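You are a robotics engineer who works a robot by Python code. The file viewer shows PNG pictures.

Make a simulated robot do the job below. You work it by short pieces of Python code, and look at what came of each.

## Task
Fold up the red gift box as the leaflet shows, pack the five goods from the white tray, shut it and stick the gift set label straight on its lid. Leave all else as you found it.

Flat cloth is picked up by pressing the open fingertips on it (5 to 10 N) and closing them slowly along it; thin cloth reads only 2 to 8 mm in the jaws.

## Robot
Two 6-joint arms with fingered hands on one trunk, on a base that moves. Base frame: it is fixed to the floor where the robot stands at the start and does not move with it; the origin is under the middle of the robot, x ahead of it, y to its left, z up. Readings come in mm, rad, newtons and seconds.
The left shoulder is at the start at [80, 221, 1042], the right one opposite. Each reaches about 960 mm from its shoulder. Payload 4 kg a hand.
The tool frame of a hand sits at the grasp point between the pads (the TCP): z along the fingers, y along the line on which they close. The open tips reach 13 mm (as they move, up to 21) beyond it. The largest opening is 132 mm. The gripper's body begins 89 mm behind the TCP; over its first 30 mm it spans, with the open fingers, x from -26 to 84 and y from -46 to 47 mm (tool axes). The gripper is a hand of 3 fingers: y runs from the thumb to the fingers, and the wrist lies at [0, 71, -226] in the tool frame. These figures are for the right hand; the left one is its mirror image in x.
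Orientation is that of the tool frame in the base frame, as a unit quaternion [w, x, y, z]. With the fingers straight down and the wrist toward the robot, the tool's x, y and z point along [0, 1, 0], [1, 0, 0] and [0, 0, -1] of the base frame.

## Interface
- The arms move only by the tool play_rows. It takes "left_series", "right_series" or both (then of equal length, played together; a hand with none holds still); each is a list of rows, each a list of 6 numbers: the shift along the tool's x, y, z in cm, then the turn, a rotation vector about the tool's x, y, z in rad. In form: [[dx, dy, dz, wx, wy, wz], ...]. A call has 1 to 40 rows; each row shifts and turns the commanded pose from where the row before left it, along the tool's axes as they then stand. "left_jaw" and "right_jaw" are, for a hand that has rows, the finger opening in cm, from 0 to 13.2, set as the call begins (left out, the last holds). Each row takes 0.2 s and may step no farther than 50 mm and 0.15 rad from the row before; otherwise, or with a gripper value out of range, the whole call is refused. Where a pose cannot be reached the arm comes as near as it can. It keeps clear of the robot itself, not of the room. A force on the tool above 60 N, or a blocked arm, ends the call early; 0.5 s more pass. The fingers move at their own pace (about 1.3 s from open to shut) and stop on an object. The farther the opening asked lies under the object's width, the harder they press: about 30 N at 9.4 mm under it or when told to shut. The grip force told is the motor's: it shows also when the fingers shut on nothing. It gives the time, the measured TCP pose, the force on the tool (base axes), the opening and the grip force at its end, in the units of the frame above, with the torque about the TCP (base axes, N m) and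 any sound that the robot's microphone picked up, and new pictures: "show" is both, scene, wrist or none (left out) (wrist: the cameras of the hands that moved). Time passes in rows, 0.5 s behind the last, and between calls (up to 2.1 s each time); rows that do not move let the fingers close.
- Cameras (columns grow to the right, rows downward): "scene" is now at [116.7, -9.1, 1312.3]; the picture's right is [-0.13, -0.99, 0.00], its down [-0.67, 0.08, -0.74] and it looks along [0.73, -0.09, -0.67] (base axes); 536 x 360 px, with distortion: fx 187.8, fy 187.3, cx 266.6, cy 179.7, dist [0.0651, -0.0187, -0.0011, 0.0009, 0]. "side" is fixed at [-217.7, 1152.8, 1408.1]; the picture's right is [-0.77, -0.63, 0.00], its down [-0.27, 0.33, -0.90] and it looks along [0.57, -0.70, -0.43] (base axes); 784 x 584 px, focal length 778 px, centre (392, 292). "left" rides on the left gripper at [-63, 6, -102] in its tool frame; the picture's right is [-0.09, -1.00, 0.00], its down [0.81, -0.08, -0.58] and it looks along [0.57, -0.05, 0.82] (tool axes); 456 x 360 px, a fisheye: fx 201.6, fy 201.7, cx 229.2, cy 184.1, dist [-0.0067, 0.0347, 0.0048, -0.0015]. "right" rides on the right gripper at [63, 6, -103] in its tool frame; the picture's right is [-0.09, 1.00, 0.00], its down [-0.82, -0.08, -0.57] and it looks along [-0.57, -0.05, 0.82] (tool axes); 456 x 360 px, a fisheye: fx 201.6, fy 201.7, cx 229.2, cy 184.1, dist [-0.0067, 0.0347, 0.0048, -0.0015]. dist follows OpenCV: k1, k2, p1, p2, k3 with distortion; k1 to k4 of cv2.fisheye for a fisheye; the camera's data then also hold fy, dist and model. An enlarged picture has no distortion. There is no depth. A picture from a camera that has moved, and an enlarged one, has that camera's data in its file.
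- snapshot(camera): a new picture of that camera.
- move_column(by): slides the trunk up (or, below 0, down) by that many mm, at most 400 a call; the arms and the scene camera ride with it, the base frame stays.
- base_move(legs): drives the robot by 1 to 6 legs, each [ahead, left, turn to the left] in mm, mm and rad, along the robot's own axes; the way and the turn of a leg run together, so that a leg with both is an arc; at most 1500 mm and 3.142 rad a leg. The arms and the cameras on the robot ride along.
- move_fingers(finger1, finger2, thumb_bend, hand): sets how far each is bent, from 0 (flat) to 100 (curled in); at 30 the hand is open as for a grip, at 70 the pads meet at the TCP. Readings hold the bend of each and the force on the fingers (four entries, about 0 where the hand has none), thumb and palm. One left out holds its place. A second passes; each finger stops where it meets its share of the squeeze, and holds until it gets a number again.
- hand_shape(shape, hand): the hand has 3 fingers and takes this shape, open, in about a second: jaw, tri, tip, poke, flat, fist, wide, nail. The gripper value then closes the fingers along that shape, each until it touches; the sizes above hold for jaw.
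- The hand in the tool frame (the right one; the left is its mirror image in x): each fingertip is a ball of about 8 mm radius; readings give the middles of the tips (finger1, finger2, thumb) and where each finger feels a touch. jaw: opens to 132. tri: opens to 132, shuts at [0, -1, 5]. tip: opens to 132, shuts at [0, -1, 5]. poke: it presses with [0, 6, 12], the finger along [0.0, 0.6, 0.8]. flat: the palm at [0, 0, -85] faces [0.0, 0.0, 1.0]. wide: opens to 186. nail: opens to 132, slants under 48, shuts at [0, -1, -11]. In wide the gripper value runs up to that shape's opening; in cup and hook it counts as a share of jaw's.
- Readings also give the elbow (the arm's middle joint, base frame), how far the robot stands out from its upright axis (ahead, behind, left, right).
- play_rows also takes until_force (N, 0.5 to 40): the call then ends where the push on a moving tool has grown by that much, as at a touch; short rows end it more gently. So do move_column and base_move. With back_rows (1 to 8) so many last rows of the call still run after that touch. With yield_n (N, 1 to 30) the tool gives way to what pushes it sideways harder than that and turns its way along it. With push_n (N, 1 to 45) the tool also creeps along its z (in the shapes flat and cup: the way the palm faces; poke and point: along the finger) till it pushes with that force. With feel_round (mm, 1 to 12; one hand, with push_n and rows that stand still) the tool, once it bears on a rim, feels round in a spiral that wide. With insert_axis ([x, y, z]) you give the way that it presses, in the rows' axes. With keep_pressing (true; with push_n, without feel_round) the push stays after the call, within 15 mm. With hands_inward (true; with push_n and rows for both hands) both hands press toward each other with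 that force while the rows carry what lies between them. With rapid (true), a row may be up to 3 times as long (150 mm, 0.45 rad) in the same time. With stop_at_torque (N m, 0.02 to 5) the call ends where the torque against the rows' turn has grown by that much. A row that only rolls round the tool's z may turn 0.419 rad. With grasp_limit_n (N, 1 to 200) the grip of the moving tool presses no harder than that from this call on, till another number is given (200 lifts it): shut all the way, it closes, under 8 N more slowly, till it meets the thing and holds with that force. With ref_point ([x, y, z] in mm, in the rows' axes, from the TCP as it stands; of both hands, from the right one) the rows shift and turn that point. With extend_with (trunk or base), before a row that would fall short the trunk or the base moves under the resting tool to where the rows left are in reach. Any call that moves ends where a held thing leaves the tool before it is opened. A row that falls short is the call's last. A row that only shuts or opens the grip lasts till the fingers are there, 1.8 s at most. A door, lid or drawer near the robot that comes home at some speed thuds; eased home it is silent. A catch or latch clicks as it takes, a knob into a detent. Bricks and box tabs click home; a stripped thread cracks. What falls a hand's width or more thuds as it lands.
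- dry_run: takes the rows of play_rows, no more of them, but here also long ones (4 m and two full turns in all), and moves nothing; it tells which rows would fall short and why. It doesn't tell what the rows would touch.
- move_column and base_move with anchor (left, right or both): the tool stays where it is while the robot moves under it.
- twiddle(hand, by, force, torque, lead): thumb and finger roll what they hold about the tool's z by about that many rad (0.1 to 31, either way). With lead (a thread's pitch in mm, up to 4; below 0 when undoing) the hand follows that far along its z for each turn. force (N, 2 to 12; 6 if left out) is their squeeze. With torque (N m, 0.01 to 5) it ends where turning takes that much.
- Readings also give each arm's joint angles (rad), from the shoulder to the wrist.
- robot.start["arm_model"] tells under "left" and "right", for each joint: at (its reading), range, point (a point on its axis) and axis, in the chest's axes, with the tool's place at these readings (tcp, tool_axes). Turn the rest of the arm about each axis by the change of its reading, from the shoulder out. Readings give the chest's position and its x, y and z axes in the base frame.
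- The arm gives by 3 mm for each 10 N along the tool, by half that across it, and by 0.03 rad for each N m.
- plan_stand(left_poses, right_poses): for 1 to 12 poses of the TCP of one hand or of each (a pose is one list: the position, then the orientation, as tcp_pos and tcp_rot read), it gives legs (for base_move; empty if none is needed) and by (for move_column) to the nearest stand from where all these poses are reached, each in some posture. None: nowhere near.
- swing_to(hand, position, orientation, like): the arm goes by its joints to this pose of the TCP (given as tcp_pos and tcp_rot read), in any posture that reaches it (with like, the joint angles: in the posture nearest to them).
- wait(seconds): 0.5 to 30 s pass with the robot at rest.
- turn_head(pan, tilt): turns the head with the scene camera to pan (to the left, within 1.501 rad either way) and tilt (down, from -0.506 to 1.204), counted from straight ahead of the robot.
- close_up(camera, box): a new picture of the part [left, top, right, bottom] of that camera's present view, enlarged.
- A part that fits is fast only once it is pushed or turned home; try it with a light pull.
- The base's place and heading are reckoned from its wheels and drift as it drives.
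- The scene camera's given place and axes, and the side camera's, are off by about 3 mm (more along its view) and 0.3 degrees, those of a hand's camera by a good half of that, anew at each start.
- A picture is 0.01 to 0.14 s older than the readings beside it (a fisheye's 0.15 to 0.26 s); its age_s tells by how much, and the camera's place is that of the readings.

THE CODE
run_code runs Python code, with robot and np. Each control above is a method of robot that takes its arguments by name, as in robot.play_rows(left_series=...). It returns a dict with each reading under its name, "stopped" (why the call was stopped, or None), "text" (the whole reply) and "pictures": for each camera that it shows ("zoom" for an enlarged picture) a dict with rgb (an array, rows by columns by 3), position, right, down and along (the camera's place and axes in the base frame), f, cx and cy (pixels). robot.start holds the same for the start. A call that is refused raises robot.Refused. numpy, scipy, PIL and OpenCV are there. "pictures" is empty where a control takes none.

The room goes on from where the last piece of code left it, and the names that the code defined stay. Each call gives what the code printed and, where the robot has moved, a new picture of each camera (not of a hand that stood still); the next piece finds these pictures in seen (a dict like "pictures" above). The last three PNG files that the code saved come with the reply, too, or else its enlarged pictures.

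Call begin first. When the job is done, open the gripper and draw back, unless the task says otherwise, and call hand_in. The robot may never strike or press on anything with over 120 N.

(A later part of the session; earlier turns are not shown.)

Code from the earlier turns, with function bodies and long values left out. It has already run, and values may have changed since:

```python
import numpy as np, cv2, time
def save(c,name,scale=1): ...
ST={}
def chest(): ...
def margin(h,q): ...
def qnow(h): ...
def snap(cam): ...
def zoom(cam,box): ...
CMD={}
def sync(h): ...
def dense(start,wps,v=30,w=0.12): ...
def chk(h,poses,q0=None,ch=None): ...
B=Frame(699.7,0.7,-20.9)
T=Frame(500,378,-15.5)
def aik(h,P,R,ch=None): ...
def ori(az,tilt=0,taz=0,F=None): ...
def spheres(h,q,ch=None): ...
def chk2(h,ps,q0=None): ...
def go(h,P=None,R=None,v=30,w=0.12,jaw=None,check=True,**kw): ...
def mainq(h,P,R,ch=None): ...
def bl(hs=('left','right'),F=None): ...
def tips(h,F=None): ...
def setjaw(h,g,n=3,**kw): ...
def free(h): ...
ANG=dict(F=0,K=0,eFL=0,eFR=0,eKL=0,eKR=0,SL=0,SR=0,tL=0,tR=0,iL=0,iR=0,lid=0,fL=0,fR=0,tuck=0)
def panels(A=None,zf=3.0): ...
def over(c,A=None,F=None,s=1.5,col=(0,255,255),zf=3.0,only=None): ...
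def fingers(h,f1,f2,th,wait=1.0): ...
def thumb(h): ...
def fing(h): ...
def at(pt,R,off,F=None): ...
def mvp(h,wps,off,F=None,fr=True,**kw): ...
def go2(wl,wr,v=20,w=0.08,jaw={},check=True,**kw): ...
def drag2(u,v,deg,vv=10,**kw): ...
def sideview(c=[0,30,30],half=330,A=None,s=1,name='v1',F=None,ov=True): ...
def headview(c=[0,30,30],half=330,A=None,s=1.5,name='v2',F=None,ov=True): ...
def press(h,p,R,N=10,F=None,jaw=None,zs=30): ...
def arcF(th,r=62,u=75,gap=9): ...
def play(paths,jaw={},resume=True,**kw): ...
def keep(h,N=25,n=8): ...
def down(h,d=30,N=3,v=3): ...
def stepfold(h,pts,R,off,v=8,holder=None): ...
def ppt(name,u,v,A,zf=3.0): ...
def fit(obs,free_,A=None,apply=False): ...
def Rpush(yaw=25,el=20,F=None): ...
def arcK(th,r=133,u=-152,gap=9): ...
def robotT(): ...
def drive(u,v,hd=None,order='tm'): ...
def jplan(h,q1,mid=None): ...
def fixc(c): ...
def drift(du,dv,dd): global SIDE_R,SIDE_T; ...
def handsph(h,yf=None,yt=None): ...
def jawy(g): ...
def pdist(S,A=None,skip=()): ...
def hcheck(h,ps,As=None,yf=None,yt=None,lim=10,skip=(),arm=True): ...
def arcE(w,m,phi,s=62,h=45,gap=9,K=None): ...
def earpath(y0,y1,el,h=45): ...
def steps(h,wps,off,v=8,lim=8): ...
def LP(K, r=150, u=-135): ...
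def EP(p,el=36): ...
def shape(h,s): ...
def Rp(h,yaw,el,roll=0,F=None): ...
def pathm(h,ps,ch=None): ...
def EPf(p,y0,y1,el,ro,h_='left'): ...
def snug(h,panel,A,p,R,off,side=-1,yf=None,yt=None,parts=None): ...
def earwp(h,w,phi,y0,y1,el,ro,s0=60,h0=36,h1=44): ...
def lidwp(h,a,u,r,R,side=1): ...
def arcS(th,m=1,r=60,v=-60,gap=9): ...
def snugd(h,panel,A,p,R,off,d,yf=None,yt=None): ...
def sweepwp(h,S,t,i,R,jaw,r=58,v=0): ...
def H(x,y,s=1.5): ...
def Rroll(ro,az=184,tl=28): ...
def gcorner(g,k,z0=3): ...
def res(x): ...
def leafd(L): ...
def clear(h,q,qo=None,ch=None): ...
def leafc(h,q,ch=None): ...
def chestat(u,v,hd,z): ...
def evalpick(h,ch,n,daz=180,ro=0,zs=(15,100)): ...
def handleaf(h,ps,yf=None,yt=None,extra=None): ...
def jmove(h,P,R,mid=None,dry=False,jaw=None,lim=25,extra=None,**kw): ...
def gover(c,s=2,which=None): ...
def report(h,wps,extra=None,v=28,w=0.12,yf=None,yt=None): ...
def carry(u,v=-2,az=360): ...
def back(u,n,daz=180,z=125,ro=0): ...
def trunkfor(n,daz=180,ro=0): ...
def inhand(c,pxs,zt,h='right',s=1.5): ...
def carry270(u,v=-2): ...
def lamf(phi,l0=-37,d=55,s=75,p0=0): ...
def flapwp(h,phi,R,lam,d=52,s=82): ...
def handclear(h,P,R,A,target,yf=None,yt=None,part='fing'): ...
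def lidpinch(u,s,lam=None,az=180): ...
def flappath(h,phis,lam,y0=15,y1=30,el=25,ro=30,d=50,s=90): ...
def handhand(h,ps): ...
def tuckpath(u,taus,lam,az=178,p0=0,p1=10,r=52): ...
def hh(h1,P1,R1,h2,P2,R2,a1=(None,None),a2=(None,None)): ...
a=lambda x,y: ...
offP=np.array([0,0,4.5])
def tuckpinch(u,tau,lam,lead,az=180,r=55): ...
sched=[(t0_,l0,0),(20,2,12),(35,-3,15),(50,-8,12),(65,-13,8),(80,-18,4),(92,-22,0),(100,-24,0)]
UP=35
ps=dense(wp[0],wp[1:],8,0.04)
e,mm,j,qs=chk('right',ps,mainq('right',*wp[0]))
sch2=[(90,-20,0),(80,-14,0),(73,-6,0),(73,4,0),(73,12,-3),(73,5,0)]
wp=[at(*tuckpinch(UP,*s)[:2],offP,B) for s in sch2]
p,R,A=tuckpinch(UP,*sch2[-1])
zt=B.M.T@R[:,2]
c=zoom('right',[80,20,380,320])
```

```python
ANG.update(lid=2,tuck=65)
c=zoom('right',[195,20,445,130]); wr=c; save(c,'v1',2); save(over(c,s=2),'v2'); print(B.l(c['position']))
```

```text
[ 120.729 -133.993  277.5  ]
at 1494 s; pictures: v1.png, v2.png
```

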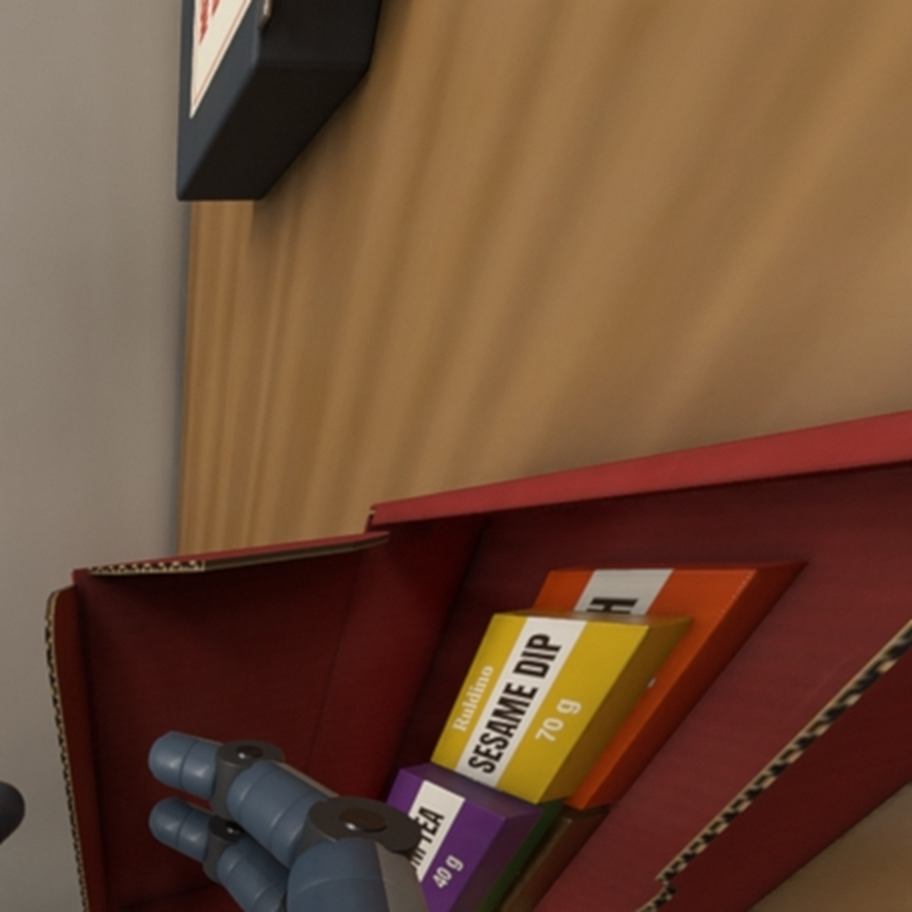

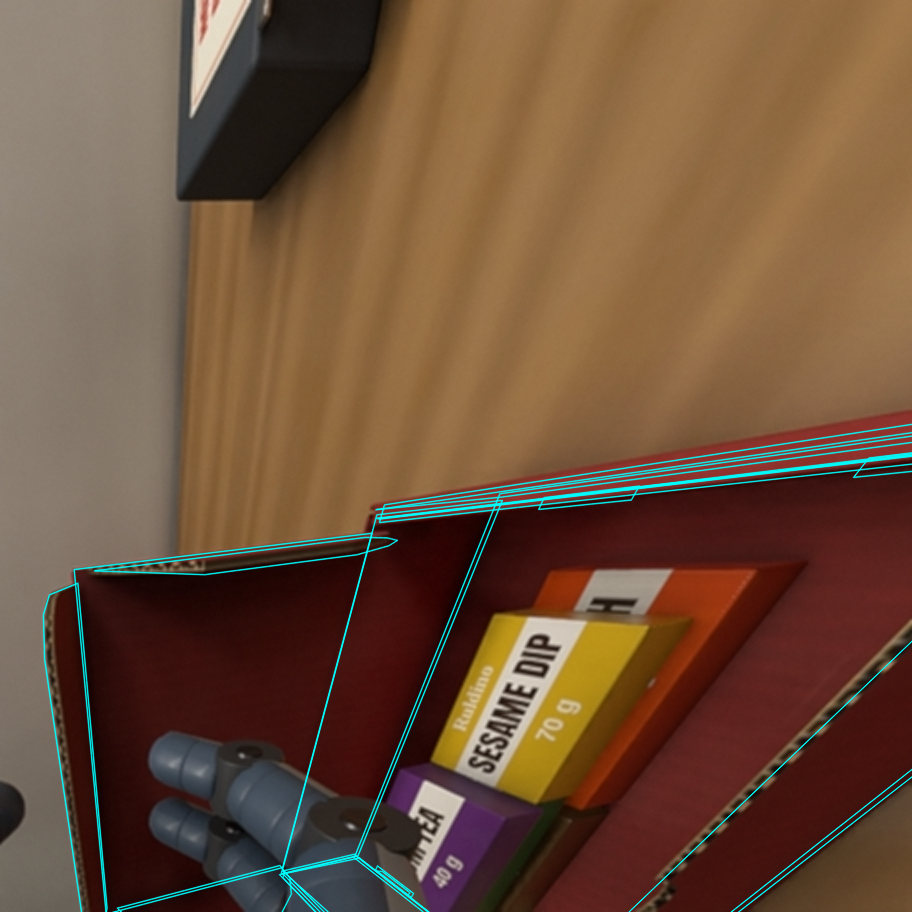

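```python
src='''
def lidthumb(u,lam,s,pitch,J,gap=9.5):
    """right hand, thumb tip on the lid's outer face"""
    R=ori(180,abs(pitch),0 if pitch>0 else 180,B); p=ppt('lid',u,158+s,dict(lid=lam),1.5-gap)
    return at(p,R,[0,jawy(J)[1],4.],B)
def corner(u,lam,tau,s=122,r=47,gap=9.3):
    A=dict(lid=lam,tuck=tau); pt=ppt('lid',u,158+s,A,1.5-gap); pf=ppt('tuck',u,318+r,A,1.5-gap); d=pf-pt; L=np.linalg.norm(d); J=L-16.5
    pitch=np.degrees(np.arctan2(-d[2],-d[1])); R=ori(180,abs(pitch),0 if pitch>0 else 180,B)
    return at(pt,R,[0,jawy(J)[1],4.5],B),J,pitch,A
'''
open('lib29.py','w').write(src); exec(src)
UC=10
for tau in (65,75,85,95,105):
    (P,R),J,pt,A=corner(UC,60,tau); print(tau,B.l(P).round(1),round(J,1),round(pt,1),pathm('right',[(P,R)]))
pull=[(-6,140,-18),(10,140,-12),(25,136,-4),(40,130,6),(52,125,13),(60,122,18)]
wp=[lidthumb(UC,l,s,p,100) for l,s,p in pull]
for (l,s,p),x in zip(pull,wp):
    print(l,B.l(x[0]).round(),pathm('right',[x])[0],end=''); hcheck('right',[x],dict(lid=max(l,2)),*jawy(100),lim=12,arm=False)
wp2=[corner(UC,l,t)[0] for l,t in [(60,105),(66,105),(71,103)]]+[lidthumb(UC,l,122,p,70) for l,p in [(75,30),(90,40)]]
ps=dense(wp[0],wp[1:]+wp2,8,0.04); e,mm,j,qs=chk('right',ps,mainq('right',*wp[0])); qs=np.array(qs); print(e,mm,j,np.abs(qs[:,5]).min(),qs[0],qs[-1]); Qclose=qs
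```

```text
65 [ 10.  -60.9 146.8] 65.3 5.9 (0.37, array([[-0.543,  0.052,  0.   ,  1.881, -0.387, -1.23 , -2.628]]))
75 [ 10.  -59.3 143. ] 62.4 11.5 (0.43, array([[-0.569,  0.   ,  0.   ,  1.899, -0.465, -1.125, -2.569]]))
85 [ 10.  -57.1 139.5] 59.0 17.1 (0.51, array([[-0.594, -0.047,  0.   ,  1.904, -0.56 , -1.019, -2.49 ]]))
95 [ 10.  -54.4 136.6] 54.9 22.8 (0.61, array([[-0.619, -0.09 ,  0.   ,  1.897, -0.677, -0.917, -2.388]]))
105 [ 10.  -51.2 134.1] 50.4 28.6 (0.69, array([[-0.643, -0.126,  0.   ,  1.878, -0.825, -0.824, -2.253]]))
-6 [ 10.  51. 238.] 0.17  near: {'tuck': (8, 'fing2', 0)}
10 [ 10.  10. 233.] 0.19  near: {'lid': (0, 'thumbtip', 0), 'tuck': (5, 'thumb2', 0)}
25 [ 10. -25. 213.] 0.23  near: {'lid': (0, 'thumbtip', 0), 'tuck': (9, 'thumb2', 0)}
40 [ 10. -53. 181.] 0.33  near: {'lid': (0, 'thumbtip', 0)}
52 [ 10. -69. 153.] 0.45  near: {'lid': (0, 'thumbtip', 0), 'tuck': (11, 'fingtip', 0)}
60 [ 10. -76. 132.] 0.57  near: {'lid': (0, 'thumbtip', 0), 'tuck': (9, 'fingtip', 0)}
2.5067067705233864e-05 0.1733142710221287 0.10823664025762247 0.7114054474896344 [-0.372  0.604  0.     1.4   -0.133 -1.627 -2.829] [-0.751 -0.212  0.     1.638 -1.467 -0.717 -1.555]
at 1494 s; pictures: none, as the robot has not moved
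```

```python
import os,glob,re
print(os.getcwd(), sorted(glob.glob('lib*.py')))
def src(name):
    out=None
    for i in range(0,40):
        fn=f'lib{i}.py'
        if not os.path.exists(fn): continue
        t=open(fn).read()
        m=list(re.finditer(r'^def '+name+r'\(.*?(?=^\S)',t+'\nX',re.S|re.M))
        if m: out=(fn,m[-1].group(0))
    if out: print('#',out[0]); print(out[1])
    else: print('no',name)
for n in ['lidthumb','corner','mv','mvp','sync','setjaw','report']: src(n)
```

```text
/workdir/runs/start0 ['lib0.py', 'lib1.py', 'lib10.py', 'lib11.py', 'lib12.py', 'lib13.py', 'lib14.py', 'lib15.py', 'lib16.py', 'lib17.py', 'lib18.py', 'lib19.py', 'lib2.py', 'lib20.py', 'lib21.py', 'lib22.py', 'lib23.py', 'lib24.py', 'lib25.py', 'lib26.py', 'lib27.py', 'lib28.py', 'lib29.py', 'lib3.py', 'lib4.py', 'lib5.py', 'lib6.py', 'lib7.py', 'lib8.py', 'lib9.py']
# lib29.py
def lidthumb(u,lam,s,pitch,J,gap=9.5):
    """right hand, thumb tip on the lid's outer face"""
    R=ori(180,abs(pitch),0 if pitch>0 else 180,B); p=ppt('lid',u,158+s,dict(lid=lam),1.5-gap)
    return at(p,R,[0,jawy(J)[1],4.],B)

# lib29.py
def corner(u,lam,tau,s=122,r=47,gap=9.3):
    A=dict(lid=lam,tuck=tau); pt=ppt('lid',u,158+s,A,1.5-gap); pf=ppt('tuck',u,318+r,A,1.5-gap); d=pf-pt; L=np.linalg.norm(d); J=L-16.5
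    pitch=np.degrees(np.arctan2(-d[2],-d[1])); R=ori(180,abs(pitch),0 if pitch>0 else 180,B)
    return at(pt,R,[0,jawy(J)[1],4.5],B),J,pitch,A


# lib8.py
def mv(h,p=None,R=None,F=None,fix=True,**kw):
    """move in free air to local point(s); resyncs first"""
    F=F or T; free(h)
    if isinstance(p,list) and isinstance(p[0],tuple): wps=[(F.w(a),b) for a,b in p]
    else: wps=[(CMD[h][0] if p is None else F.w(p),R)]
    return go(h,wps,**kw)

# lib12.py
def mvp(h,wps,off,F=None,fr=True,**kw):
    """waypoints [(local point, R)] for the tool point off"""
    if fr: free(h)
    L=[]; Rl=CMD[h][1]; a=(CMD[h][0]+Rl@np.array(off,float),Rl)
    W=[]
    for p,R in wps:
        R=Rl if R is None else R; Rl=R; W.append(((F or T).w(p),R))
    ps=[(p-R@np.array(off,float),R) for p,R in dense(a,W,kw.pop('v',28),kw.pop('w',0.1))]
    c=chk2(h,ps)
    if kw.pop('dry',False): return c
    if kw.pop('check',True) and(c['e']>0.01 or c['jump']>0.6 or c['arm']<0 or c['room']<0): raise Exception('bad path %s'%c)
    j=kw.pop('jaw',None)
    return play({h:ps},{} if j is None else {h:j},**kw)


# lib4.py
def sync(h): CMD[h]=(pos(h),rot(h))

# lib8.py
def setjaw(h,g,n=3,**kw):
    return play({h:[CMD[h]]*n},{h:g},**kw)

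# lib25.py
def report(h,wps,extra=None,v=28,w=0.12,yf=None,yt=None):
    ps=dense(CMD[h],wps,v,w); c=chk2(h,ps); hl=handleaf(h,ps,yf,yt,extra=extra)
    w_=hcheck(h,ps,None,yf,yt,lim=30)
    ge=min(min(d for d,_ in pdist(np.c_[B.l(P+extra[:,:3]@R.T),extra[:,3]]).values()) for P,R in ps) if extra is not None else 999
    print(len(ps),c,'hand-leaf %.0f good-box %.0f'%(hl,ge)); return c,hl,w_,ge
at 1494 s; pictures: none, as the robot has not moved
```

```python
bl(F=B)
sideview([0,20,130],300,name='v1'); headview([0,20,100],300,name='v2'); 
c=snap('side'); save(c,'v3')
```

```text
left p [-122.3  -39.8   67.9] cmd [-122.6  -42.9   67.6] z [ 0.23  0.28 -0.93] y [ 0.97 -0.01  0.23] F [-1.5 -1.5  7.3] gap 7.4 gf 24.7 ff [10.6, 13.8, 0.1, 0.0, 26.1, 0.0] m 0.35
right p [ 55.1 -32.7 261.1] cmd [ 55.  -34.2 258.6] z [-0.01  0.98 -0.22] y [-0.   -0.22 -0.98] F [-0.3 -0.8  0.4] gap 40.7 gf 0.0 ff [0.1, 0.0, 0.1, 0.0, 0.0, 0.0] m 0.52
at 1494 s; pictures: v1.png, v2.png, v3.png
```

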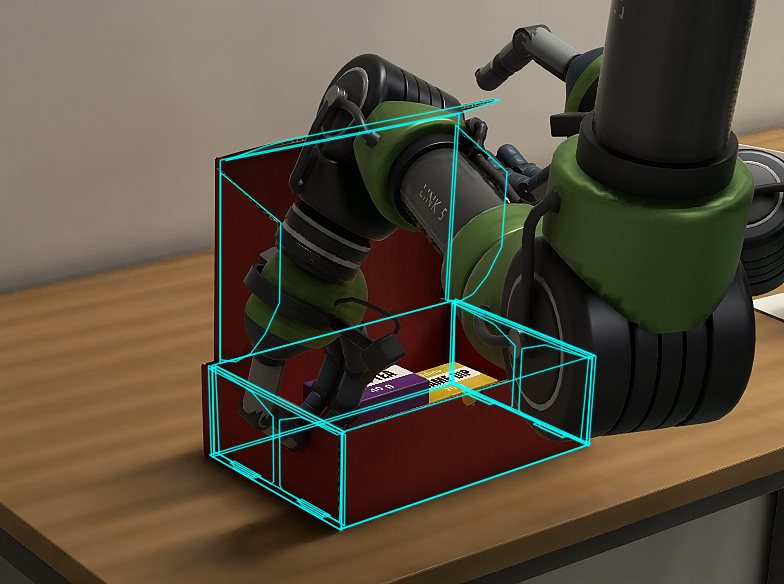

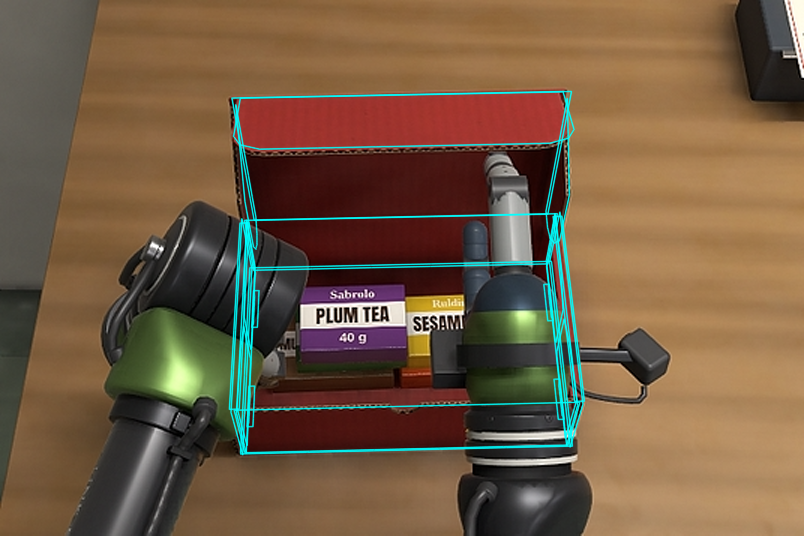

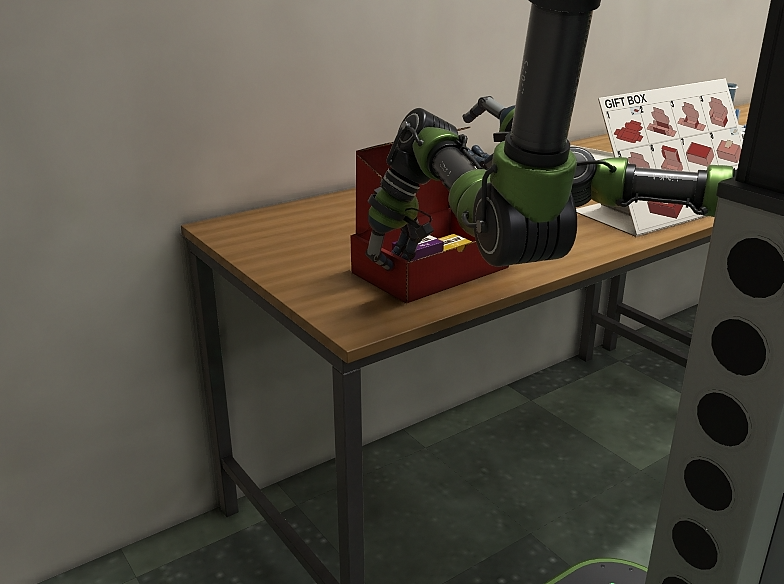

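```python
h='right'
P0,R0=lidthumb(UC,*pull[0],100)
print(B.l(P0).round(1), (B.M.T@R0).round(2))
Rc=CMD[h][1]
wps=[(B.w([50,-70,272]),Rc),(B.w([35,-70,330]),ori(180,45,0,B)),(B.w([UC,0,345]),ori(180,5,0,B)),(P0+np.array([0,0,75.]),R0),(P0,R0)]
yf,yt=jawy(100)
report(h,wps,yf=yf,yt=yt)
for lam,s,pi in pull:
    P,R=lidthumb(UC,lam,s,pi,100); print(lam,B.l(P).round(),mainq(h,P,R).round(2))
    hcheck(h,[(P,R)],dict(lid=max(lam,2)),yf,yt,lim=25,arm=False)
print(Qclose[0] if len(Qclose) else None,len(Qclose))
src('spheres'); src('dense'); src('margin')
```

```text
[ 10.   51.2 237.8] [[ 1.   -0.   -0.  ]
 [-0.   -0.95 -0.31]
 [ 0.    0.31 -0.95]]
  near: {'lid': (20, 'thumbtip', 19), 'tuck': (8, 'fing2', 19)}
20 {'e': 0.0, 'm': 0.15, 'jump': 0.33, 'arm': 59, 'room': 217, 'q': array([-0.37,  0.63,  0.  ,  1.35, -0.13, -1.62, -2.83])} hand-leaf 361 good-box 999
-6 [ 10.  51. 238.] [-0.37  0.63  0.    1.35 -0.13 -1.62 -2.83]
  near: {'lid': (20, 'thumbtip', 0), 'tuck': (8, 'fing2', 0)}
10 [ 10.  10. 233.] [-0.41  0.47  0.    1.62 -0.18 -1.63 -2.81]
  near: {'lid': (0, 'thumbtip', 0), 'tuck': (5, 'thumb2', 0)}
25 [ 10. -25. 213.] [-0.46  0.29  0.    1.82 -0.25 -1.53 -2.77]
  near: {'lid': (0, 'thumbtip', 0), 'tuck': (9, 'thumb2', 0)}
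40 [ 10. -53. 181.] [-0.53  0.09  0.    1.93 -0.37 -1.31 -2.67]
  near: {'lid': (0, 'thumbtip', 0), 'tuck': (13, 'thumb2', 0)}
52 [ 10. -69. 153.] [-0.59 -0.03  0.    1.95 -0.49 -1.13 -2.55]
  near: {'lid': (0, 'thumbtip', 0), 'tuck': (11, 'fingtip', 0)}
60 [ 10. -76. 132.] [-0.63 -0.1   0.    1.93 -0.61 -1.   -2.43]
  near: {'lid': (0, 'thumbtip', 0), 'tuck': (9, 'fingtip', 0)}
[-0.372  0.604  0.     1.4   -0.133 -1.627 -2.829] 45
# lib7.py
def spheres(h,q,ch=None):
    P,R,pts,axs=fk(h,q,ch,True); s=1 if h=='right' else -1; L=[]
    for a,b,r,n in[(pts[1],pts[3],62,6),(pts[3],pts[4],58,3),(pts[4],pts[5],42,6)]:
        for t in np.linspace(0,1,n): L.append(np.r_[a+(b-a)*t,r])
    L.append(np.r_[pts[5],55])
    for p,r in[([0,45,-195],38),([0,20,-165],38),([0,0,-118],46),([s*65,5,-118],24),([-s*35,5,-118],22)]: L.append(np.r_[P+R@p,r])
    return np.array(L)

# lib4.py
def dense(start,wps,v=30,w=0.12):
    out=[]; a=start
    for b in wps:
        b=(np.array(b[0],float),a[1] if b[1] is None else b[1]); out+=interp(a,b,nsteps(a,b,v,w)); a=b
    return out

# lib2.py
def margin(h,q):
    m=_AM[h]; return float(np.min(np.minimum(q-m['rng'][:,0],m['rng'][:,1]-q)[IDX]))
at 1494 s; pictures: none, as the robot has not moved
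```

```python
h='right'
free(h)
go(h,wps[:1],v=20)
go(h,wps[1:4],jaw=100)
sideview([0,20,180],300,name='v1')
go(h,[(P0+np.array([0,0,25.]),R0)],v=15,until_force=2.0)
go(h,[(P0,R0)],v=8,until_force=2.0)
bl(F=B); print(tips(h,B).round())
sideview([0,20,180],300,name='v2'); headview([0,20,100],300,name='v3')
```

```text
left p [-122.3  -39.7   67.8] cmd [-122.6  -42.9   67.6] z [ 0.23  0.28 -0.93] y [ 0.97 -0.01  0.24] F [-0.2 -1.8  7.6] gap 7.3 gf 23.6 ff [10.4, 14.0, 0.0, 0.0, 25.4, 0.0] m 0.35
right p [ 10.9  52.3 237.4] cmd [ 10.   51.2 237.8] z [ 0.   -0.31 -0.95] y [-0.   -0.95  0.31] F [-0.4 -0.1  0.3] gap 100.3 gf 0.0 ff [0.0, 0.1, 0.0, 0.0, 0.0, 0.1] m 0.17
[[ 23.  -4. 250.]
 [ -1.  -5. 249.]
 [ 11. 107. 216.]]
at 1502 s; pictures: scene, right, side, v1.png, v2.png, v3.png
```

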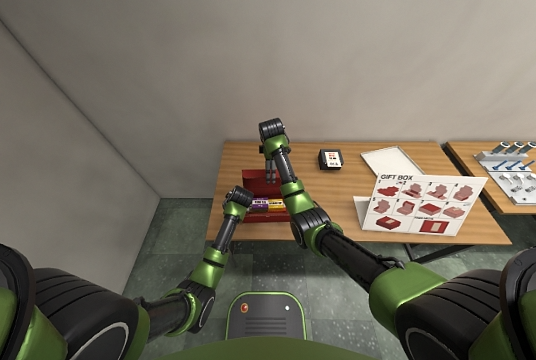

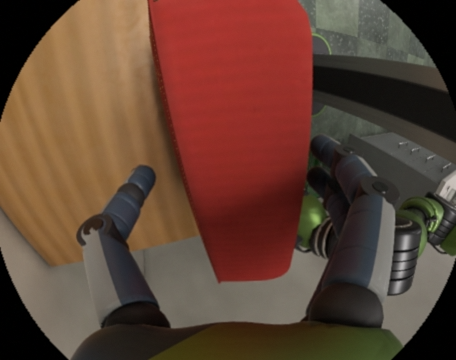

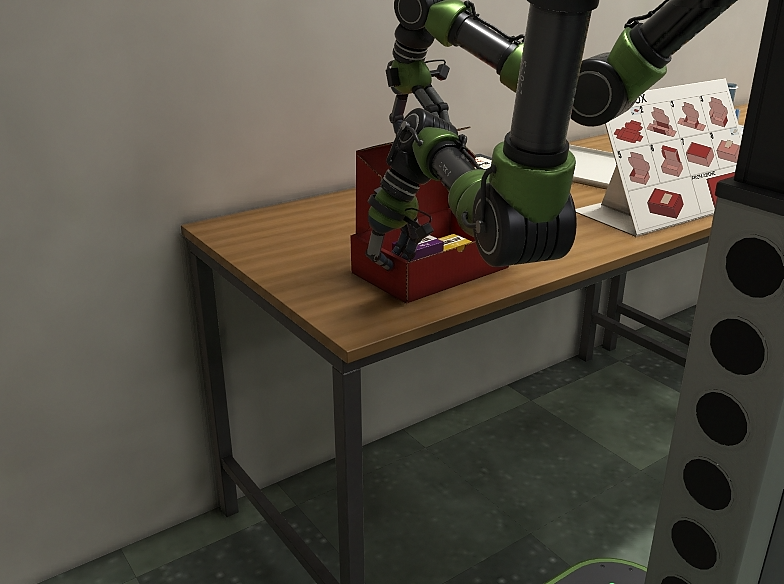

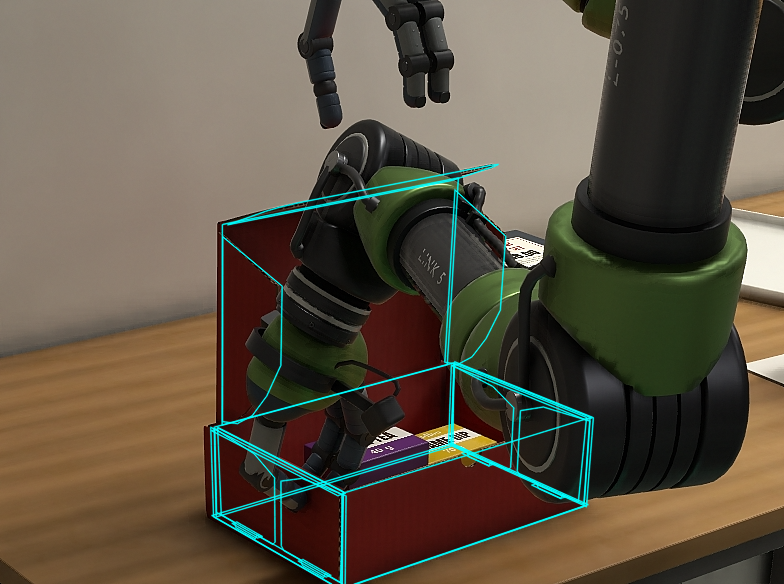

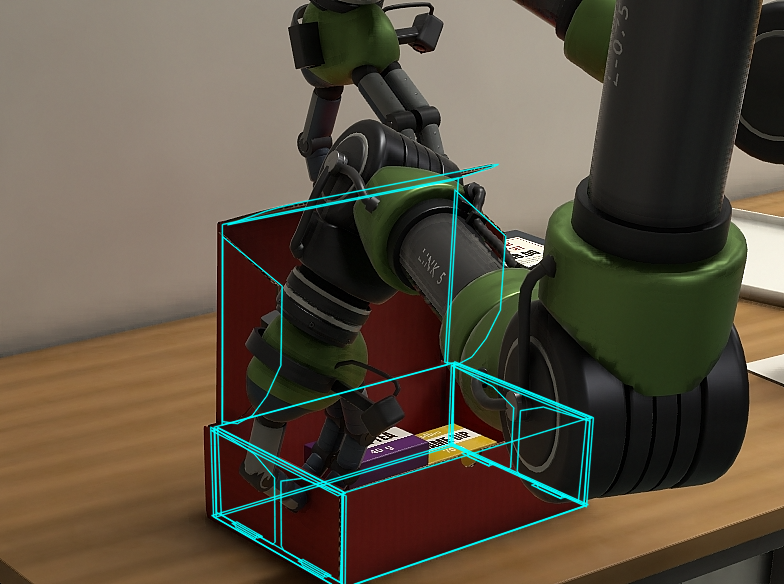

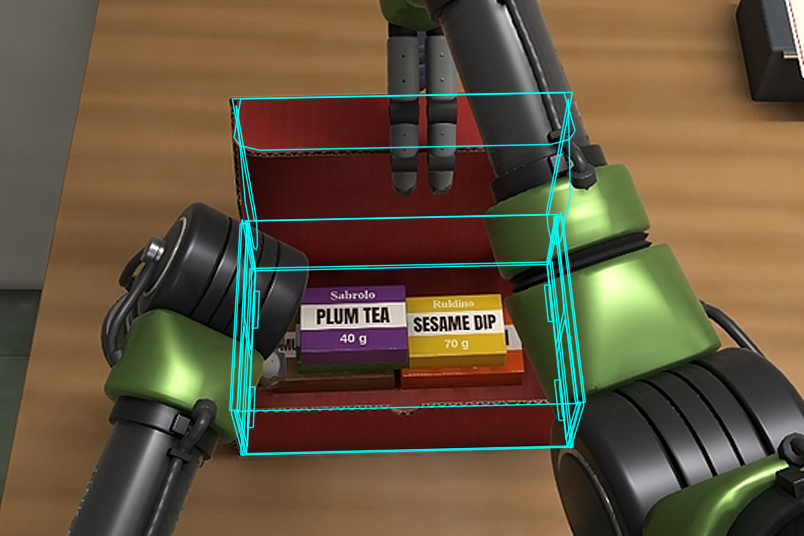

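```python
h='left'
res=[]
Qs=np.array(Qclose)[[20,25,30,35,40,44]]
Hs,N=handsph(h,*jawy(0))
for u in (10,-10,-30):
  for az in range(180,361,15):
    for tilt,taz in [(0,0)]+[(t,a) for t in (15,30,45) for a in (180,210,240,270,300)]:
        R=ori(az,tilt,taz,B); Rl=B.M.T@R
        X=Hs[:,:3]@Rl.T
        tipi=[i for i,n in enumerate(N) if n.endswith('tip')]
        k=tipi[int(np.argmin(X[tipi,1]))]
        P=np.array([u,83.5+8,58])-X[k]
        S=np.c_[P+X,Hs[:,3]]
        m=np.array([not (n.endswith('tip') or n.endswith('2')) for n in N])
        dmin=min(d for d,_ in pdist(S[m],dict(lid=55,tuck=65)).values()); d2=min(d for d,_ in pdist(S,dict(lid=55,tuck=65)).values())
        if dmin<6 or d2<-1: continue
        sol=aik(h,B.w(P),R)
        if not sol: continue
        q=mainq(h,B.w(P),R); mg=margin(h,q)
        if mg<0.15: continue
        c=np.array([clear(h,q,qo) for qo in Qs]).min(0)
        Sa=spheres(h,q)[:15]; da=min(d for d,_ in pdist(np.c_[B.l(Sa[:,:3]),Sa[:,3]],dict(lid=55,tuck=65)).values())
        res.append((round(min(c[0],da,80)),round(mg,2),u,az,tilt,taz,N[k],round(dmin),round(c[0]),round(da),q.round(2)))
res.sort(key=lambda r:-(r[0]+40*min(r[1],0.5)))
for u in (10,-10,-30):
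    for r in [r for r in res if r[2]==u][:8]: print(r)
print(qnow('left').round(2))
```

```text
[-0.32  0.04  0.    1.69 -0.52 -1.66 -1.17]
at 1502 s; pictures: none, as the robot has not moved
```

```python
from collections import Counter
cnt=Counter(); res=[]
for u in (10,-20,-50):
  for az in range(180,361,15):
    for tilt,taz in [(0,0)]+[(t,a) for t in (15,30,45) for a in (180,210,240,270,300,330)]:
        R=ori(az,tilt,taz,B); Rl=B.M.T@R
        X=Hs[:,:3]@Rl.T
        tipi=[i for i,n in enumerate(N) if n.endswith('tip')]
        k=tipi[int(np.argmin(X[tipi,1]))]
        P=np.array([u,83.5+9.5,58])-X[k]
        S=np.c_[P+X,Hs[:,3]]
        m=np.array([not (n.endswith('tip') or n.endswith('2')) for n in N])
        dmin=min(d for d,_ in pdist(S[m],dict(lid=55,tuck=65)).values()); d2=min(d for d,_ in pdist(S,dict(lid=55,tuck=65)).values())
        if dmin<4: cnt['dmin']+=1; continue
        if d2<-2: cnt['d2']+=1; continue
        sol=aik(h,B.w(P),R)
        if not sol: cnt['reach']+=1; continue
        q=mainq(h,B.w(P),R); mg=margin(h,q)
        if mg<0.1: cnt['mg']+=1; continue
        c=np.array([clear(h,q,qo) for qo in Qs]).min(0)
        Sa=spheres(h,q)[:15]; da=min(d for d,_ in pdist(np.c_[B.l(Sa[:,:3]),Sa[:,3]],dict(lid=55,tuck=65)).values())
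        res.append((round(min(c[0],da,80)),round(mg,2),u,az,tilt,taz,N[k],round(dmin),round(d2),round(c[0]),round(da),q.round(2)))
print(cnt)
res.sort(key=lambda r:-(r[0]+40*min(r[1],0.5)))
for u in (10,-20,-50):
    for r in [r for r in res if r[2]==u][:8]: print(r)
print(panels(dict(lid=55),1.5)['K'][0].round(1))
```

```text
Counter({'dmin': 636, 'reach': 102})
(60, 0.45, 10, 270, 45, 270, 'fingtip', 4, 1, 63, 60, array([-0.2 ,  0.76,  0.  ,  0.49,  0.09, -1.24, -1.38]))
(62, 0.54, -20, 270, 45, 270, 'fingtip', 4, 1, 80, 62, array([-0.15,  0.72,  0.  ,  0.57,  0.09, -1.28, -1.42]))
(58, 0.59, -50, 270, 45, 270, 'fingtip', 4, 1, 97, 58, array([-0.1 ,  0.69,  0.  ,  0.63,  0.09, -1.31, -1.47]))
[[-123.    82.     1.5]
 [ 123.    82.     1.5]
 [ 123.    82.    77.5]
 [-123.    82.    77.5]]
at 1502 s; pictures: none, as the robot has not moved
```

```python
cnt=Counter(); res=[]
Nn=np.array(N); isf=np.array([n.startswith('fing') or n.startswith('thumb') for n in N])
for u in (0,):
  for az in range(0,360,15):
    for tilt,taz in [(t,a) for t in (30,40,50,60) for a in (225,240,255,270)]:
        R=ori(az,tilt,taz,B); Rl=B.M.T@R
        X=Hs[:,:3]@Rl.T
        tipi=[i for i,n in enumerate(N) if n.endswith('tip')]
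        k=tipi[int(np.argmin(X[tipi,1]))]
        P=np.array([u,83.5+8.5,55])-X[k]
        S=np.c_[P+X,Hs[:,3]]
        low=(S[:,2]<84)&(np.abs(S[:,0])<135)
        g=(S[low,1]-S[low,3]).min()-84; i=np.where(low)[0][np.argmin(S[low,1]-S[low,3])]
        P[1]-=g; S[:,1]-=g
        if not isf[i] or abs(S[i,0]-u)>30: cnt['part']+=1; continue
        sol=aik(h,B.w(P),R)
        if not sol: cnt['reach']+=1; continue
        D=pdist(S[~isf],dict(lid=58,tuck=65)); dmin=min(d for d,_ in D.values()); dl=pdist(S,dict(lid=58,tuck=65))['lid'][0]
        if dmin<10: cnt['dmin']+=1; continue
        q=mainq(h,B.w(P),R); mg=margin(h,q)
        if mg<0.1 or q[3]<0.45: cnt['mg']+=1; continue
        c=np.array([clear(h,q,qo) for qo in Qs]).min(0)
        Sa=spheres(h,q)[:15]; da=min(d for d,_ in pdist(np.c_[B.l(Sa[:,:3]),Sa[:,3]],dict(lid=55,tuck=65)).values())
        res.append((round(min(c[0],da,2*dmin,80)),round(mg,2),az,tilt,taz,N[i],S[i,:3].round(),round(dmin),round(dl),round(c[0]),round(da),q.round(2),P.round(1)))
print(cnt)
res.sort(key=lambda r:-(r[0]+40*min(r[1],0.5)))
for r in res[:14]: print(r)
print(chest()[0], T.l(chest()[0]))
```

```text
Counter({'reach': 237, 'part': 114, 'mg': 8, 'dmin': 8})
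(60, 0.31, 195, 40, 255, 'fing1', array([-9., 93., 77.]), 30, 0, 70, 69, array([-0.17,  0.68,  0.  ,  0.63,  0.42, -0.75, -2.7 ]), array([  6.5, 121.5,  61.4]))
(50, 0.54, 210, 40, 255, 'fing1', array([-4., 93., 80.]), 25, 1, 66, 62, array([-0.19,  0.72,  0.  ,  0.57,  0.23, -0.83, -2.35]), array([  4.2, 120.9,  59.1]))
(58, 0.23, 165, 30, 270, 'fing1', array([-24.,  94.,  81.]), 49, 1, 75, 58, array([-0.16,  0.55,  0.  ,  0.79,  0.78, -0.61,  2.77]), array([ -9.7, 133. ,  52.5]))
(43, 0.47, 195, 30, 255, 'fing1', array([-5., 93., 77.]), 43, 0, 43, 67, array([-0.24,  0.64,  0.  ,  0.74,  0.15, -0.8 , -2.53]), array([  7.5, 122.2,  60.7]))
(40, 0.53, 225, 30, 255, 'fing1', array([ 4., 93., 81.]), 35, 1, 40, 63, array([-0.26,  0.75,  0.  ,  0.57, -0.13, -1.  , -1.92]), array([  1.9, 119.4,  57.1]))
(45, 0.35, 195, 40, 270, 'fing1', array([-12.,  93.,  80.]), 22, 1, 65, 58, array([-0.18,  0.53,  0.  ,  0.85,  0.39, -0.65, -2.65]), array([  5.6, 128.7,  63.3]))
(39, 0.64, 210, 30, 255, 'fing1', array([-0., 93., 79.]), 38, 1, 39, 70, array([-0.25,  0.69,  0.  ,  0.68, -0.02, -0.89, -2.2 ]), array([  4.9, 121.9,  58.9]))
(38, 0.52, 195, 30, 270, 'fing1', array([-8., 93., 82.]), 38, 1, 38, 59, array([-0.24,  0.55,  0.  ,  0.89,  0.1 , -0.71, -2.48]), array([  7. , 128.7,  62.2]))
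(36, 0.46, 270, 30, 270, 'fing1', array([ 9., 93., 83.]), 24, 1, 36, 58, array([-0.27,  0.79,  0.  ,  0.5 , -0.17, -1.35, -1.23]), array([ -7.9, 104.9,  53.6]))
(32, 0.6, 255, 30, 270, 'fing1', array([ 9., 93., 82.]), 22, 2, 32, 60, array([-0.28,  0.72,  0.  ,  0.64, -0.21, -1.25, -1.43]), array([ -4.9, 112.1,  55.3]))
(30, 0.85, 210, 30, 270, 'fing1', array([-0., 93., 77.]), 30, 0, 30, 61, array([-0.26,  0.56,  0.  ,  0.88, -0.08, -0.85, -2.14]), array([  4.4, 124.4,  60.7]))
(29, 0.49, 270, 40, 270, 'fing1', array([ 4., 93., 84.]), 15, 1, 58, 58, array([-0.21,  0.76,  0.  ,  0.52,  0.  , -1.28, -1.34]), array([ -7.5, 104.9,  52.3]))
(28, 0.74, 210, 40, 270, 'fing1', array([-4., 93., 77.]), 14, -1, 57, 60, array([-0.2 ,  0.54,  0.  ,  0.86,  0.17, -0.77, -2.26]), array([  3.3, 124.4,  61.4]))
(26, 0.79, 225, 30, 270, 'fing1', array([ 4., 93., 79.]), 25, 1, 26, 64, array([-0.27,  0.61,  0.  ,  0.82, -0.17, -0.99, -1.87]), array([  1.4, 122.2,  58.9]))
[  35.2  202.2 1450.7] [ 291.093 -399.992  650.7  ]
at 1502 s; pictures: none, as the robot has not moved
```

```python
cnt=Counter(); res=[]
Hs,N=handsph(h,*jawy(130)); isf=np.array([n.startswith('fing') for n in N])
print(Hs[isf][:13].round())
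for u in (0,):
  for az in range(165,256,15):
    for tilt,taz in [(t,a) for t in (15,25,35,45) for a in (225,240,255,270,285)]:
        R=ori(az,tilt,taz,B); Rl=B.M.T@R
        X=Hs[:,:3]@Rl.T
        tipi=[i for i,n in enumerate(N) if n.endswith('fingtip')]
        k=tipi[int(np.argmin(X[tipi,1]))]
        P=np.array([u,83.5+8.5,55])-X[k]
        S=np.c_[P+X,Hs[:,3]]
        low=(S[:,2]<86)&(np.abs(S[:,0])<135)
        g=(S[low,1]-S[low,3]).min()-84; i=np.where(low)[0][np.argmin(S[low,1]-S[low,3])]
        P[1]-=g; S[:,1]-=g
        if not isf[i] or abs(S[i,0]-u)>30 or S[i,2]>70: cnt['part']+=1; continue
        if (S[:,2]-S[:,3]).min()<10: cnt['table']+=1; continue
        sol=aik(h,B.w(P),R)
        if not sol: cnt['reach']+=1; continue
        D=pdist(S[~isf],dict(lid=58,tuck=65)); dmin=min(d for d,_ in D.values()); dl=pdist(S,dict(lid=58,tuck=65))['lid'][0]
        if dmin<10: cnt['dmin']+=1; continue
        q=mainq(h,B.w(P),R); mg=margin(h,q)
        if mg<0.1 or q[3]<0.45: cnt['mg']+=1; continue
        c=np.array([clear(h,q,qo) for qo in Qs]).min(0)
        Sa=spheres(h,q)[:15]; da=min(d for d,_ in pdist(np.c_[B.l(Sa[:,:3]),Sa[:,3]],dict(lid=55,tuck=65)).values())
        res.append((round(min(c[0],da,2*dmin,80)),round(mg,2),az,tilt,taz,N[i],S[i,:3].round(),round(dmin),round(dl),round(c[0]),round(da),q.round(2),P.round(1)))
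print(cnt)
res.sort(key=lambda r:-(r[0]+40*min(r[1],0.5)))
for r in res[:14]: print(r)
```

```text
[[ 12.  32. -86.  11.]
 [ 12.  38. -78.  11.]
 [ 12.  44. -70.  11.]
 [ 12.  50. -63.  10.]
 [ 12.  56. -55.  10.]
 [ 12.  62. -47.  10.]
 [ 12.  64. -39.  10.]
 [ 12.  67. -31.   9.]
 [ 12.  70. -23.   9.]
 [ 12.  72. -15.   8.]
 [ 12.  72.  -8.   8.]
 [ 12.  72.  -2.   8.]
 [ 12.  72.   5.   8.]]
Counter({'table': 54, 'part': 44, 'reach': 38})
(53, 0.66, 165, 45, 285, 'fing2', array([-13.,  92.,  69.]), 57, 1, 97, 53, array([-0.11,  0.56,  0.  ,  0.69,  1.48, -0.52,  2.19]), array([ -3.6, 166.1,  76.8]))
(52, 0.34, 180, 45, 285, 'fing2', array([-14.,  92.,  69.]), 48, 1, 97, 52, array([-0.11,  0.55,  0.  ,  0.71,  1.18, -0.41,  2.66]), array([-17.4, 166.8,  63.6]))
(52, 0.14, 195, 45, 285, 'fing2', array([-14.,  92.,  69.]), 37, 1, 84, 52, array([-0.14,  0.53,  0.  ,  0.79,  0.61, -0.41, -2.87]), array([-14. , 167.1,  67. ]))
(36, 0.63, 210, 45, 285, 'fing2', array([-14.,  92.,  69.]), 18, 1, 85, 54, array([-0.13,  0.55,  0.  ,  0.76,  0.29, -0.49, -2.38]), array([-27.2, 164.2,  53.5]))
at 1502 s; pictures: none, as the robot has not moved
```

```python
def blocker(u,az,tilt,taz,J=130,z=55,gap=0.5,pr=True):
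    h='left'; Hs,N=handsph(h,*jawy(J)); isf=np.array([n.startswith('fing') for n in N])
    R=ori(az,tilt,taz,B); X=Hs[:,:3]@(B.M.T@R).T
    tipi=[i for i,n in enumerate(N) if n.endswith('fingtip')]
    P=np.array([u,92,z])-X[tipi].mean(0); S=np.c_[P+X,Hs[:,3]]
    low=(S[:,2]<82)&(np.abs(S[:,0])<135); g=(S[low,1]-S[low,3]).min()-83.5-gap; i=np.where(low)[0][np.argmin(S[low,1]-S[low,3])]
    P[1]-=g; S[:,1]-=g
    if pr:
        if not aik(h,B.w(P),R): print(u,az,tilt,taz,'no reach'); return B.w(P),R
        q=mainq(h,B.w(P),R); c=np.array([clear(h,q,qo) for qo in Qs]).min(0); Sa=spheres(h,q)[:15]; da=min(d for d,_ in pdist(np.c_[B.l(Sa[:,:3]),Sa[:,3]],dict(lid=55,tuck=65)).values())
        print(u,az,tilt,taz,N[i],S[i,:3].round(),'tips',S[tipi,:3].round().tolist(),'low %.0f'%(S[:,2]-S[:,3]).min(),'arm %.0f box %.0f m %.2f'%(c[0],da,margin(h,q)),q.round(2))
    return B.w(P),R
for az in (180,190,200):
    for tilt,taz in [(20,270),(25,260),(30,270),(30,262),(35,270),(35,264)]:
        blocker(0,az,tilt,taz)
```

```text
0 180 20 270 fing2 [ 5. 92. 78.] tips [[11.0, 92.0, 59.0], [-11.0, 92.0, 51.0]] low 43 arm 42 box 59 m 0.16 [-0.25  0.71  0.    0.61  0.15 -0.56 -2.84]
0 180 25 260 no reach
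0 180 30 270 fing2 [ 0. 92. 78.] tips [[10.0, 92.0, 61.0], [-10.0, 92.0, 49.0]] low 41 arm 65 box 59 m -0.08 [-0.19  0.7   0.    0.58  0.51 -0.52 -3.08]
0 180 30 262 no reach
0 180 35 270 fing2 [-2. 92. 78.] tips [[10.0, 92.0, 62.0], [-10.0, 92.0, 48.0]] low 40 arm 76 box 61 m -0.04 [-0.16  0.71  0.    0.52  0.72 -0.5   3.04]
0 180 35 264 no reach
0 190 20 270 fing2 [-18.  92.  70.] tips [[11.0, 96.0, 59.0], [-11.0, 92.0, 51.0]] low 39 arm 44 box 61 m 0.45 [-0.24  0.73  0.    0.58 -0.03 -0.6  -2.55]
0 190 25 260 no reach
0 190 30 270 fing2 [-20.  92.  66.] tips [[10.0, 96.0, 61.0], [-10.0, 92.0, 49.0]] low 35 arm 66 box 61 m 0.23 [-0.18  0.71  0.    0.55  0.3  -0.53 -2.77]
0 190 30 262 no reach
0 190 35 270 fing2 [-21.  92.  64.] tips [[10.0, 96.0, 62.0], [-10.0, 92.0, 48.0]] low 33 arm 76 box 62 m 0.08 [-0.16  0.73  0.    0.49  0.5  -0.49 -2.92]
0 190 35 264 no reach
0 200 20 270 fing2 [-17.  92.  70.] tips [[11.0, 100.0, 59.0], [-11.0, 92.0, 51.0]] low 31 arm 45 box 63 m 0.53 [-0.24  0.74  0.    0.56 -0.17 -0.66 -2.3 ]
0 200 25 260 no reach
0 200 30 270 fing2 [-20.  92.  66.] tips [[10.0, 100.0, 61.0], [-10.0, 92.0, 49.0]] low 23 arm 67 box 63 m 0.49 [-0.18  0.73  0.    0.52  0.12 -0.57 -2.48]
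0 200 30 262 no reach
0 200 35 270 fing2 [-21.  92.  65.] tips [[9.0, 100.0, 61.0], [-9.0, 92.0, 49.0]] low 19 arm 77 box 57 m 0.39 [-0.16  0.75  0.    0.46  0.3  -0.52 -2.61]
0 200 35 264 no reach
at 1502 s; pictures: none, as the robot has not moved
```

```python
h='left'
sync(h)
setjaw(h,24,4)
sync(h); bl(h,B); print(tips(h,B).round())
P,R=CMD[h]
wl=[(P+B.d([-1,0,30.]),R),(P+B.d([-25,-5,60.]),R),(P+B.d([-100,0,90.]),R)]
yf,yt=jawy(24)
report(h,wl,yf=yf,yt=yt)
```

```text
left p [-123.6  -40.8   63.5] cmd [-123.6  -40.8   63.5] z [ 0.23  0.27 -0.93] y [ 0.97 -0.    0.24] F [-0.4 -0.4  2. ] gap 24.1 gf 0.1 ff [0.0, 0.1, 0.0, 0.0, 0.0, 0.1] m 0.35
[[-102.  -51.   60.]
 [-104.  -28.   67.]
 [-143.  -39.   55.]]
  near: {'F': (20, 'fing2', 0), 'eFL': (10, 'fingtip', 0), 'SL': (8, 'thumbtip', 0), 'tL': (6, 'fingtip', 0), 'iL': (6, 'fingtip', 0)}
7 {'e': 0.0, 'm': 0.23, 'jump': 0.07, 'arm': 91, 'room': 143, 'q': array([-0.05,  0.03,  0.  ,  1.96, -0.49, -1.77, -1.52])} hand-leaf 529 good-box 999
at 1504 s; pictures: scene, left, side
```

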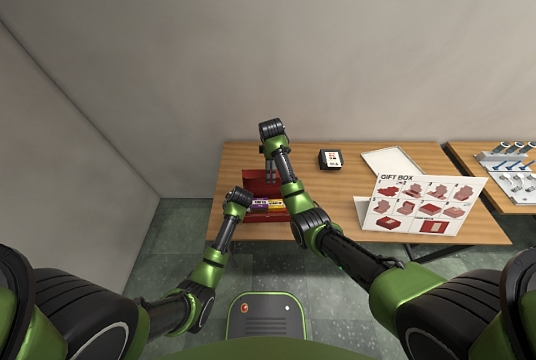

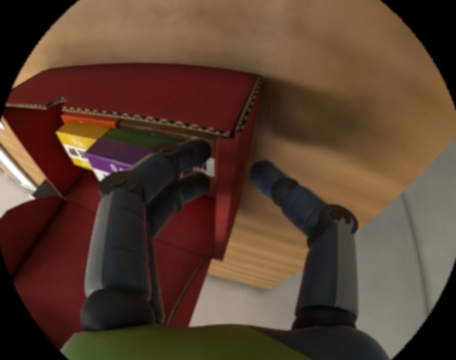

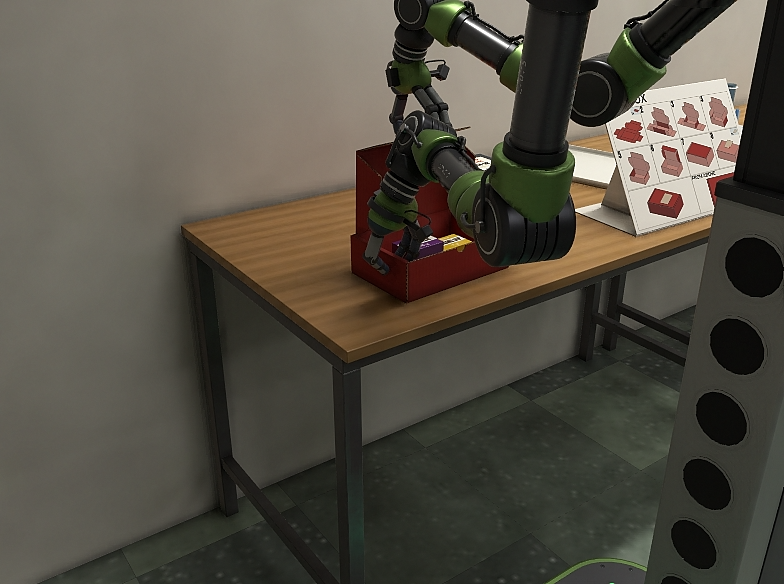

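```python
h='left'
go(h,[(P+B.d([-1,0,36.]),R)],v=12)
go(h,wl[1:],v=20)
bl(F=B)
sideview([0,20,130],260,name='v1'); headview([0,20,100],260,name='v2')
```

```text
left p [-222.6  -41.2  153.8] cmd [-223.6  -40.8  153.5] z [ 0.23  0.27 -0.93] y [ 0.97 -0.    0.24] F [-0.4 -0.2  0.6] gap 24.1 gf 0.1 ff [0.1, 0.0, 0.0, 0.0, 0.0, 0.1] m 0.24
right p [ 10.5  52.8 237.1] cmd [ 10.   51.2 237.8] z [ 0.   -0.31 -0.95] y [-0.   -0.95  0.31] F [-0.3  0.   0.3] gap 100.3 gf 0.1 ff [0.1, 0.1, 0.0, 0.1, 0.0, 0.0] m 0.17
at 1507 s; pictures: scene, left, side, v1.png, v2.png
```

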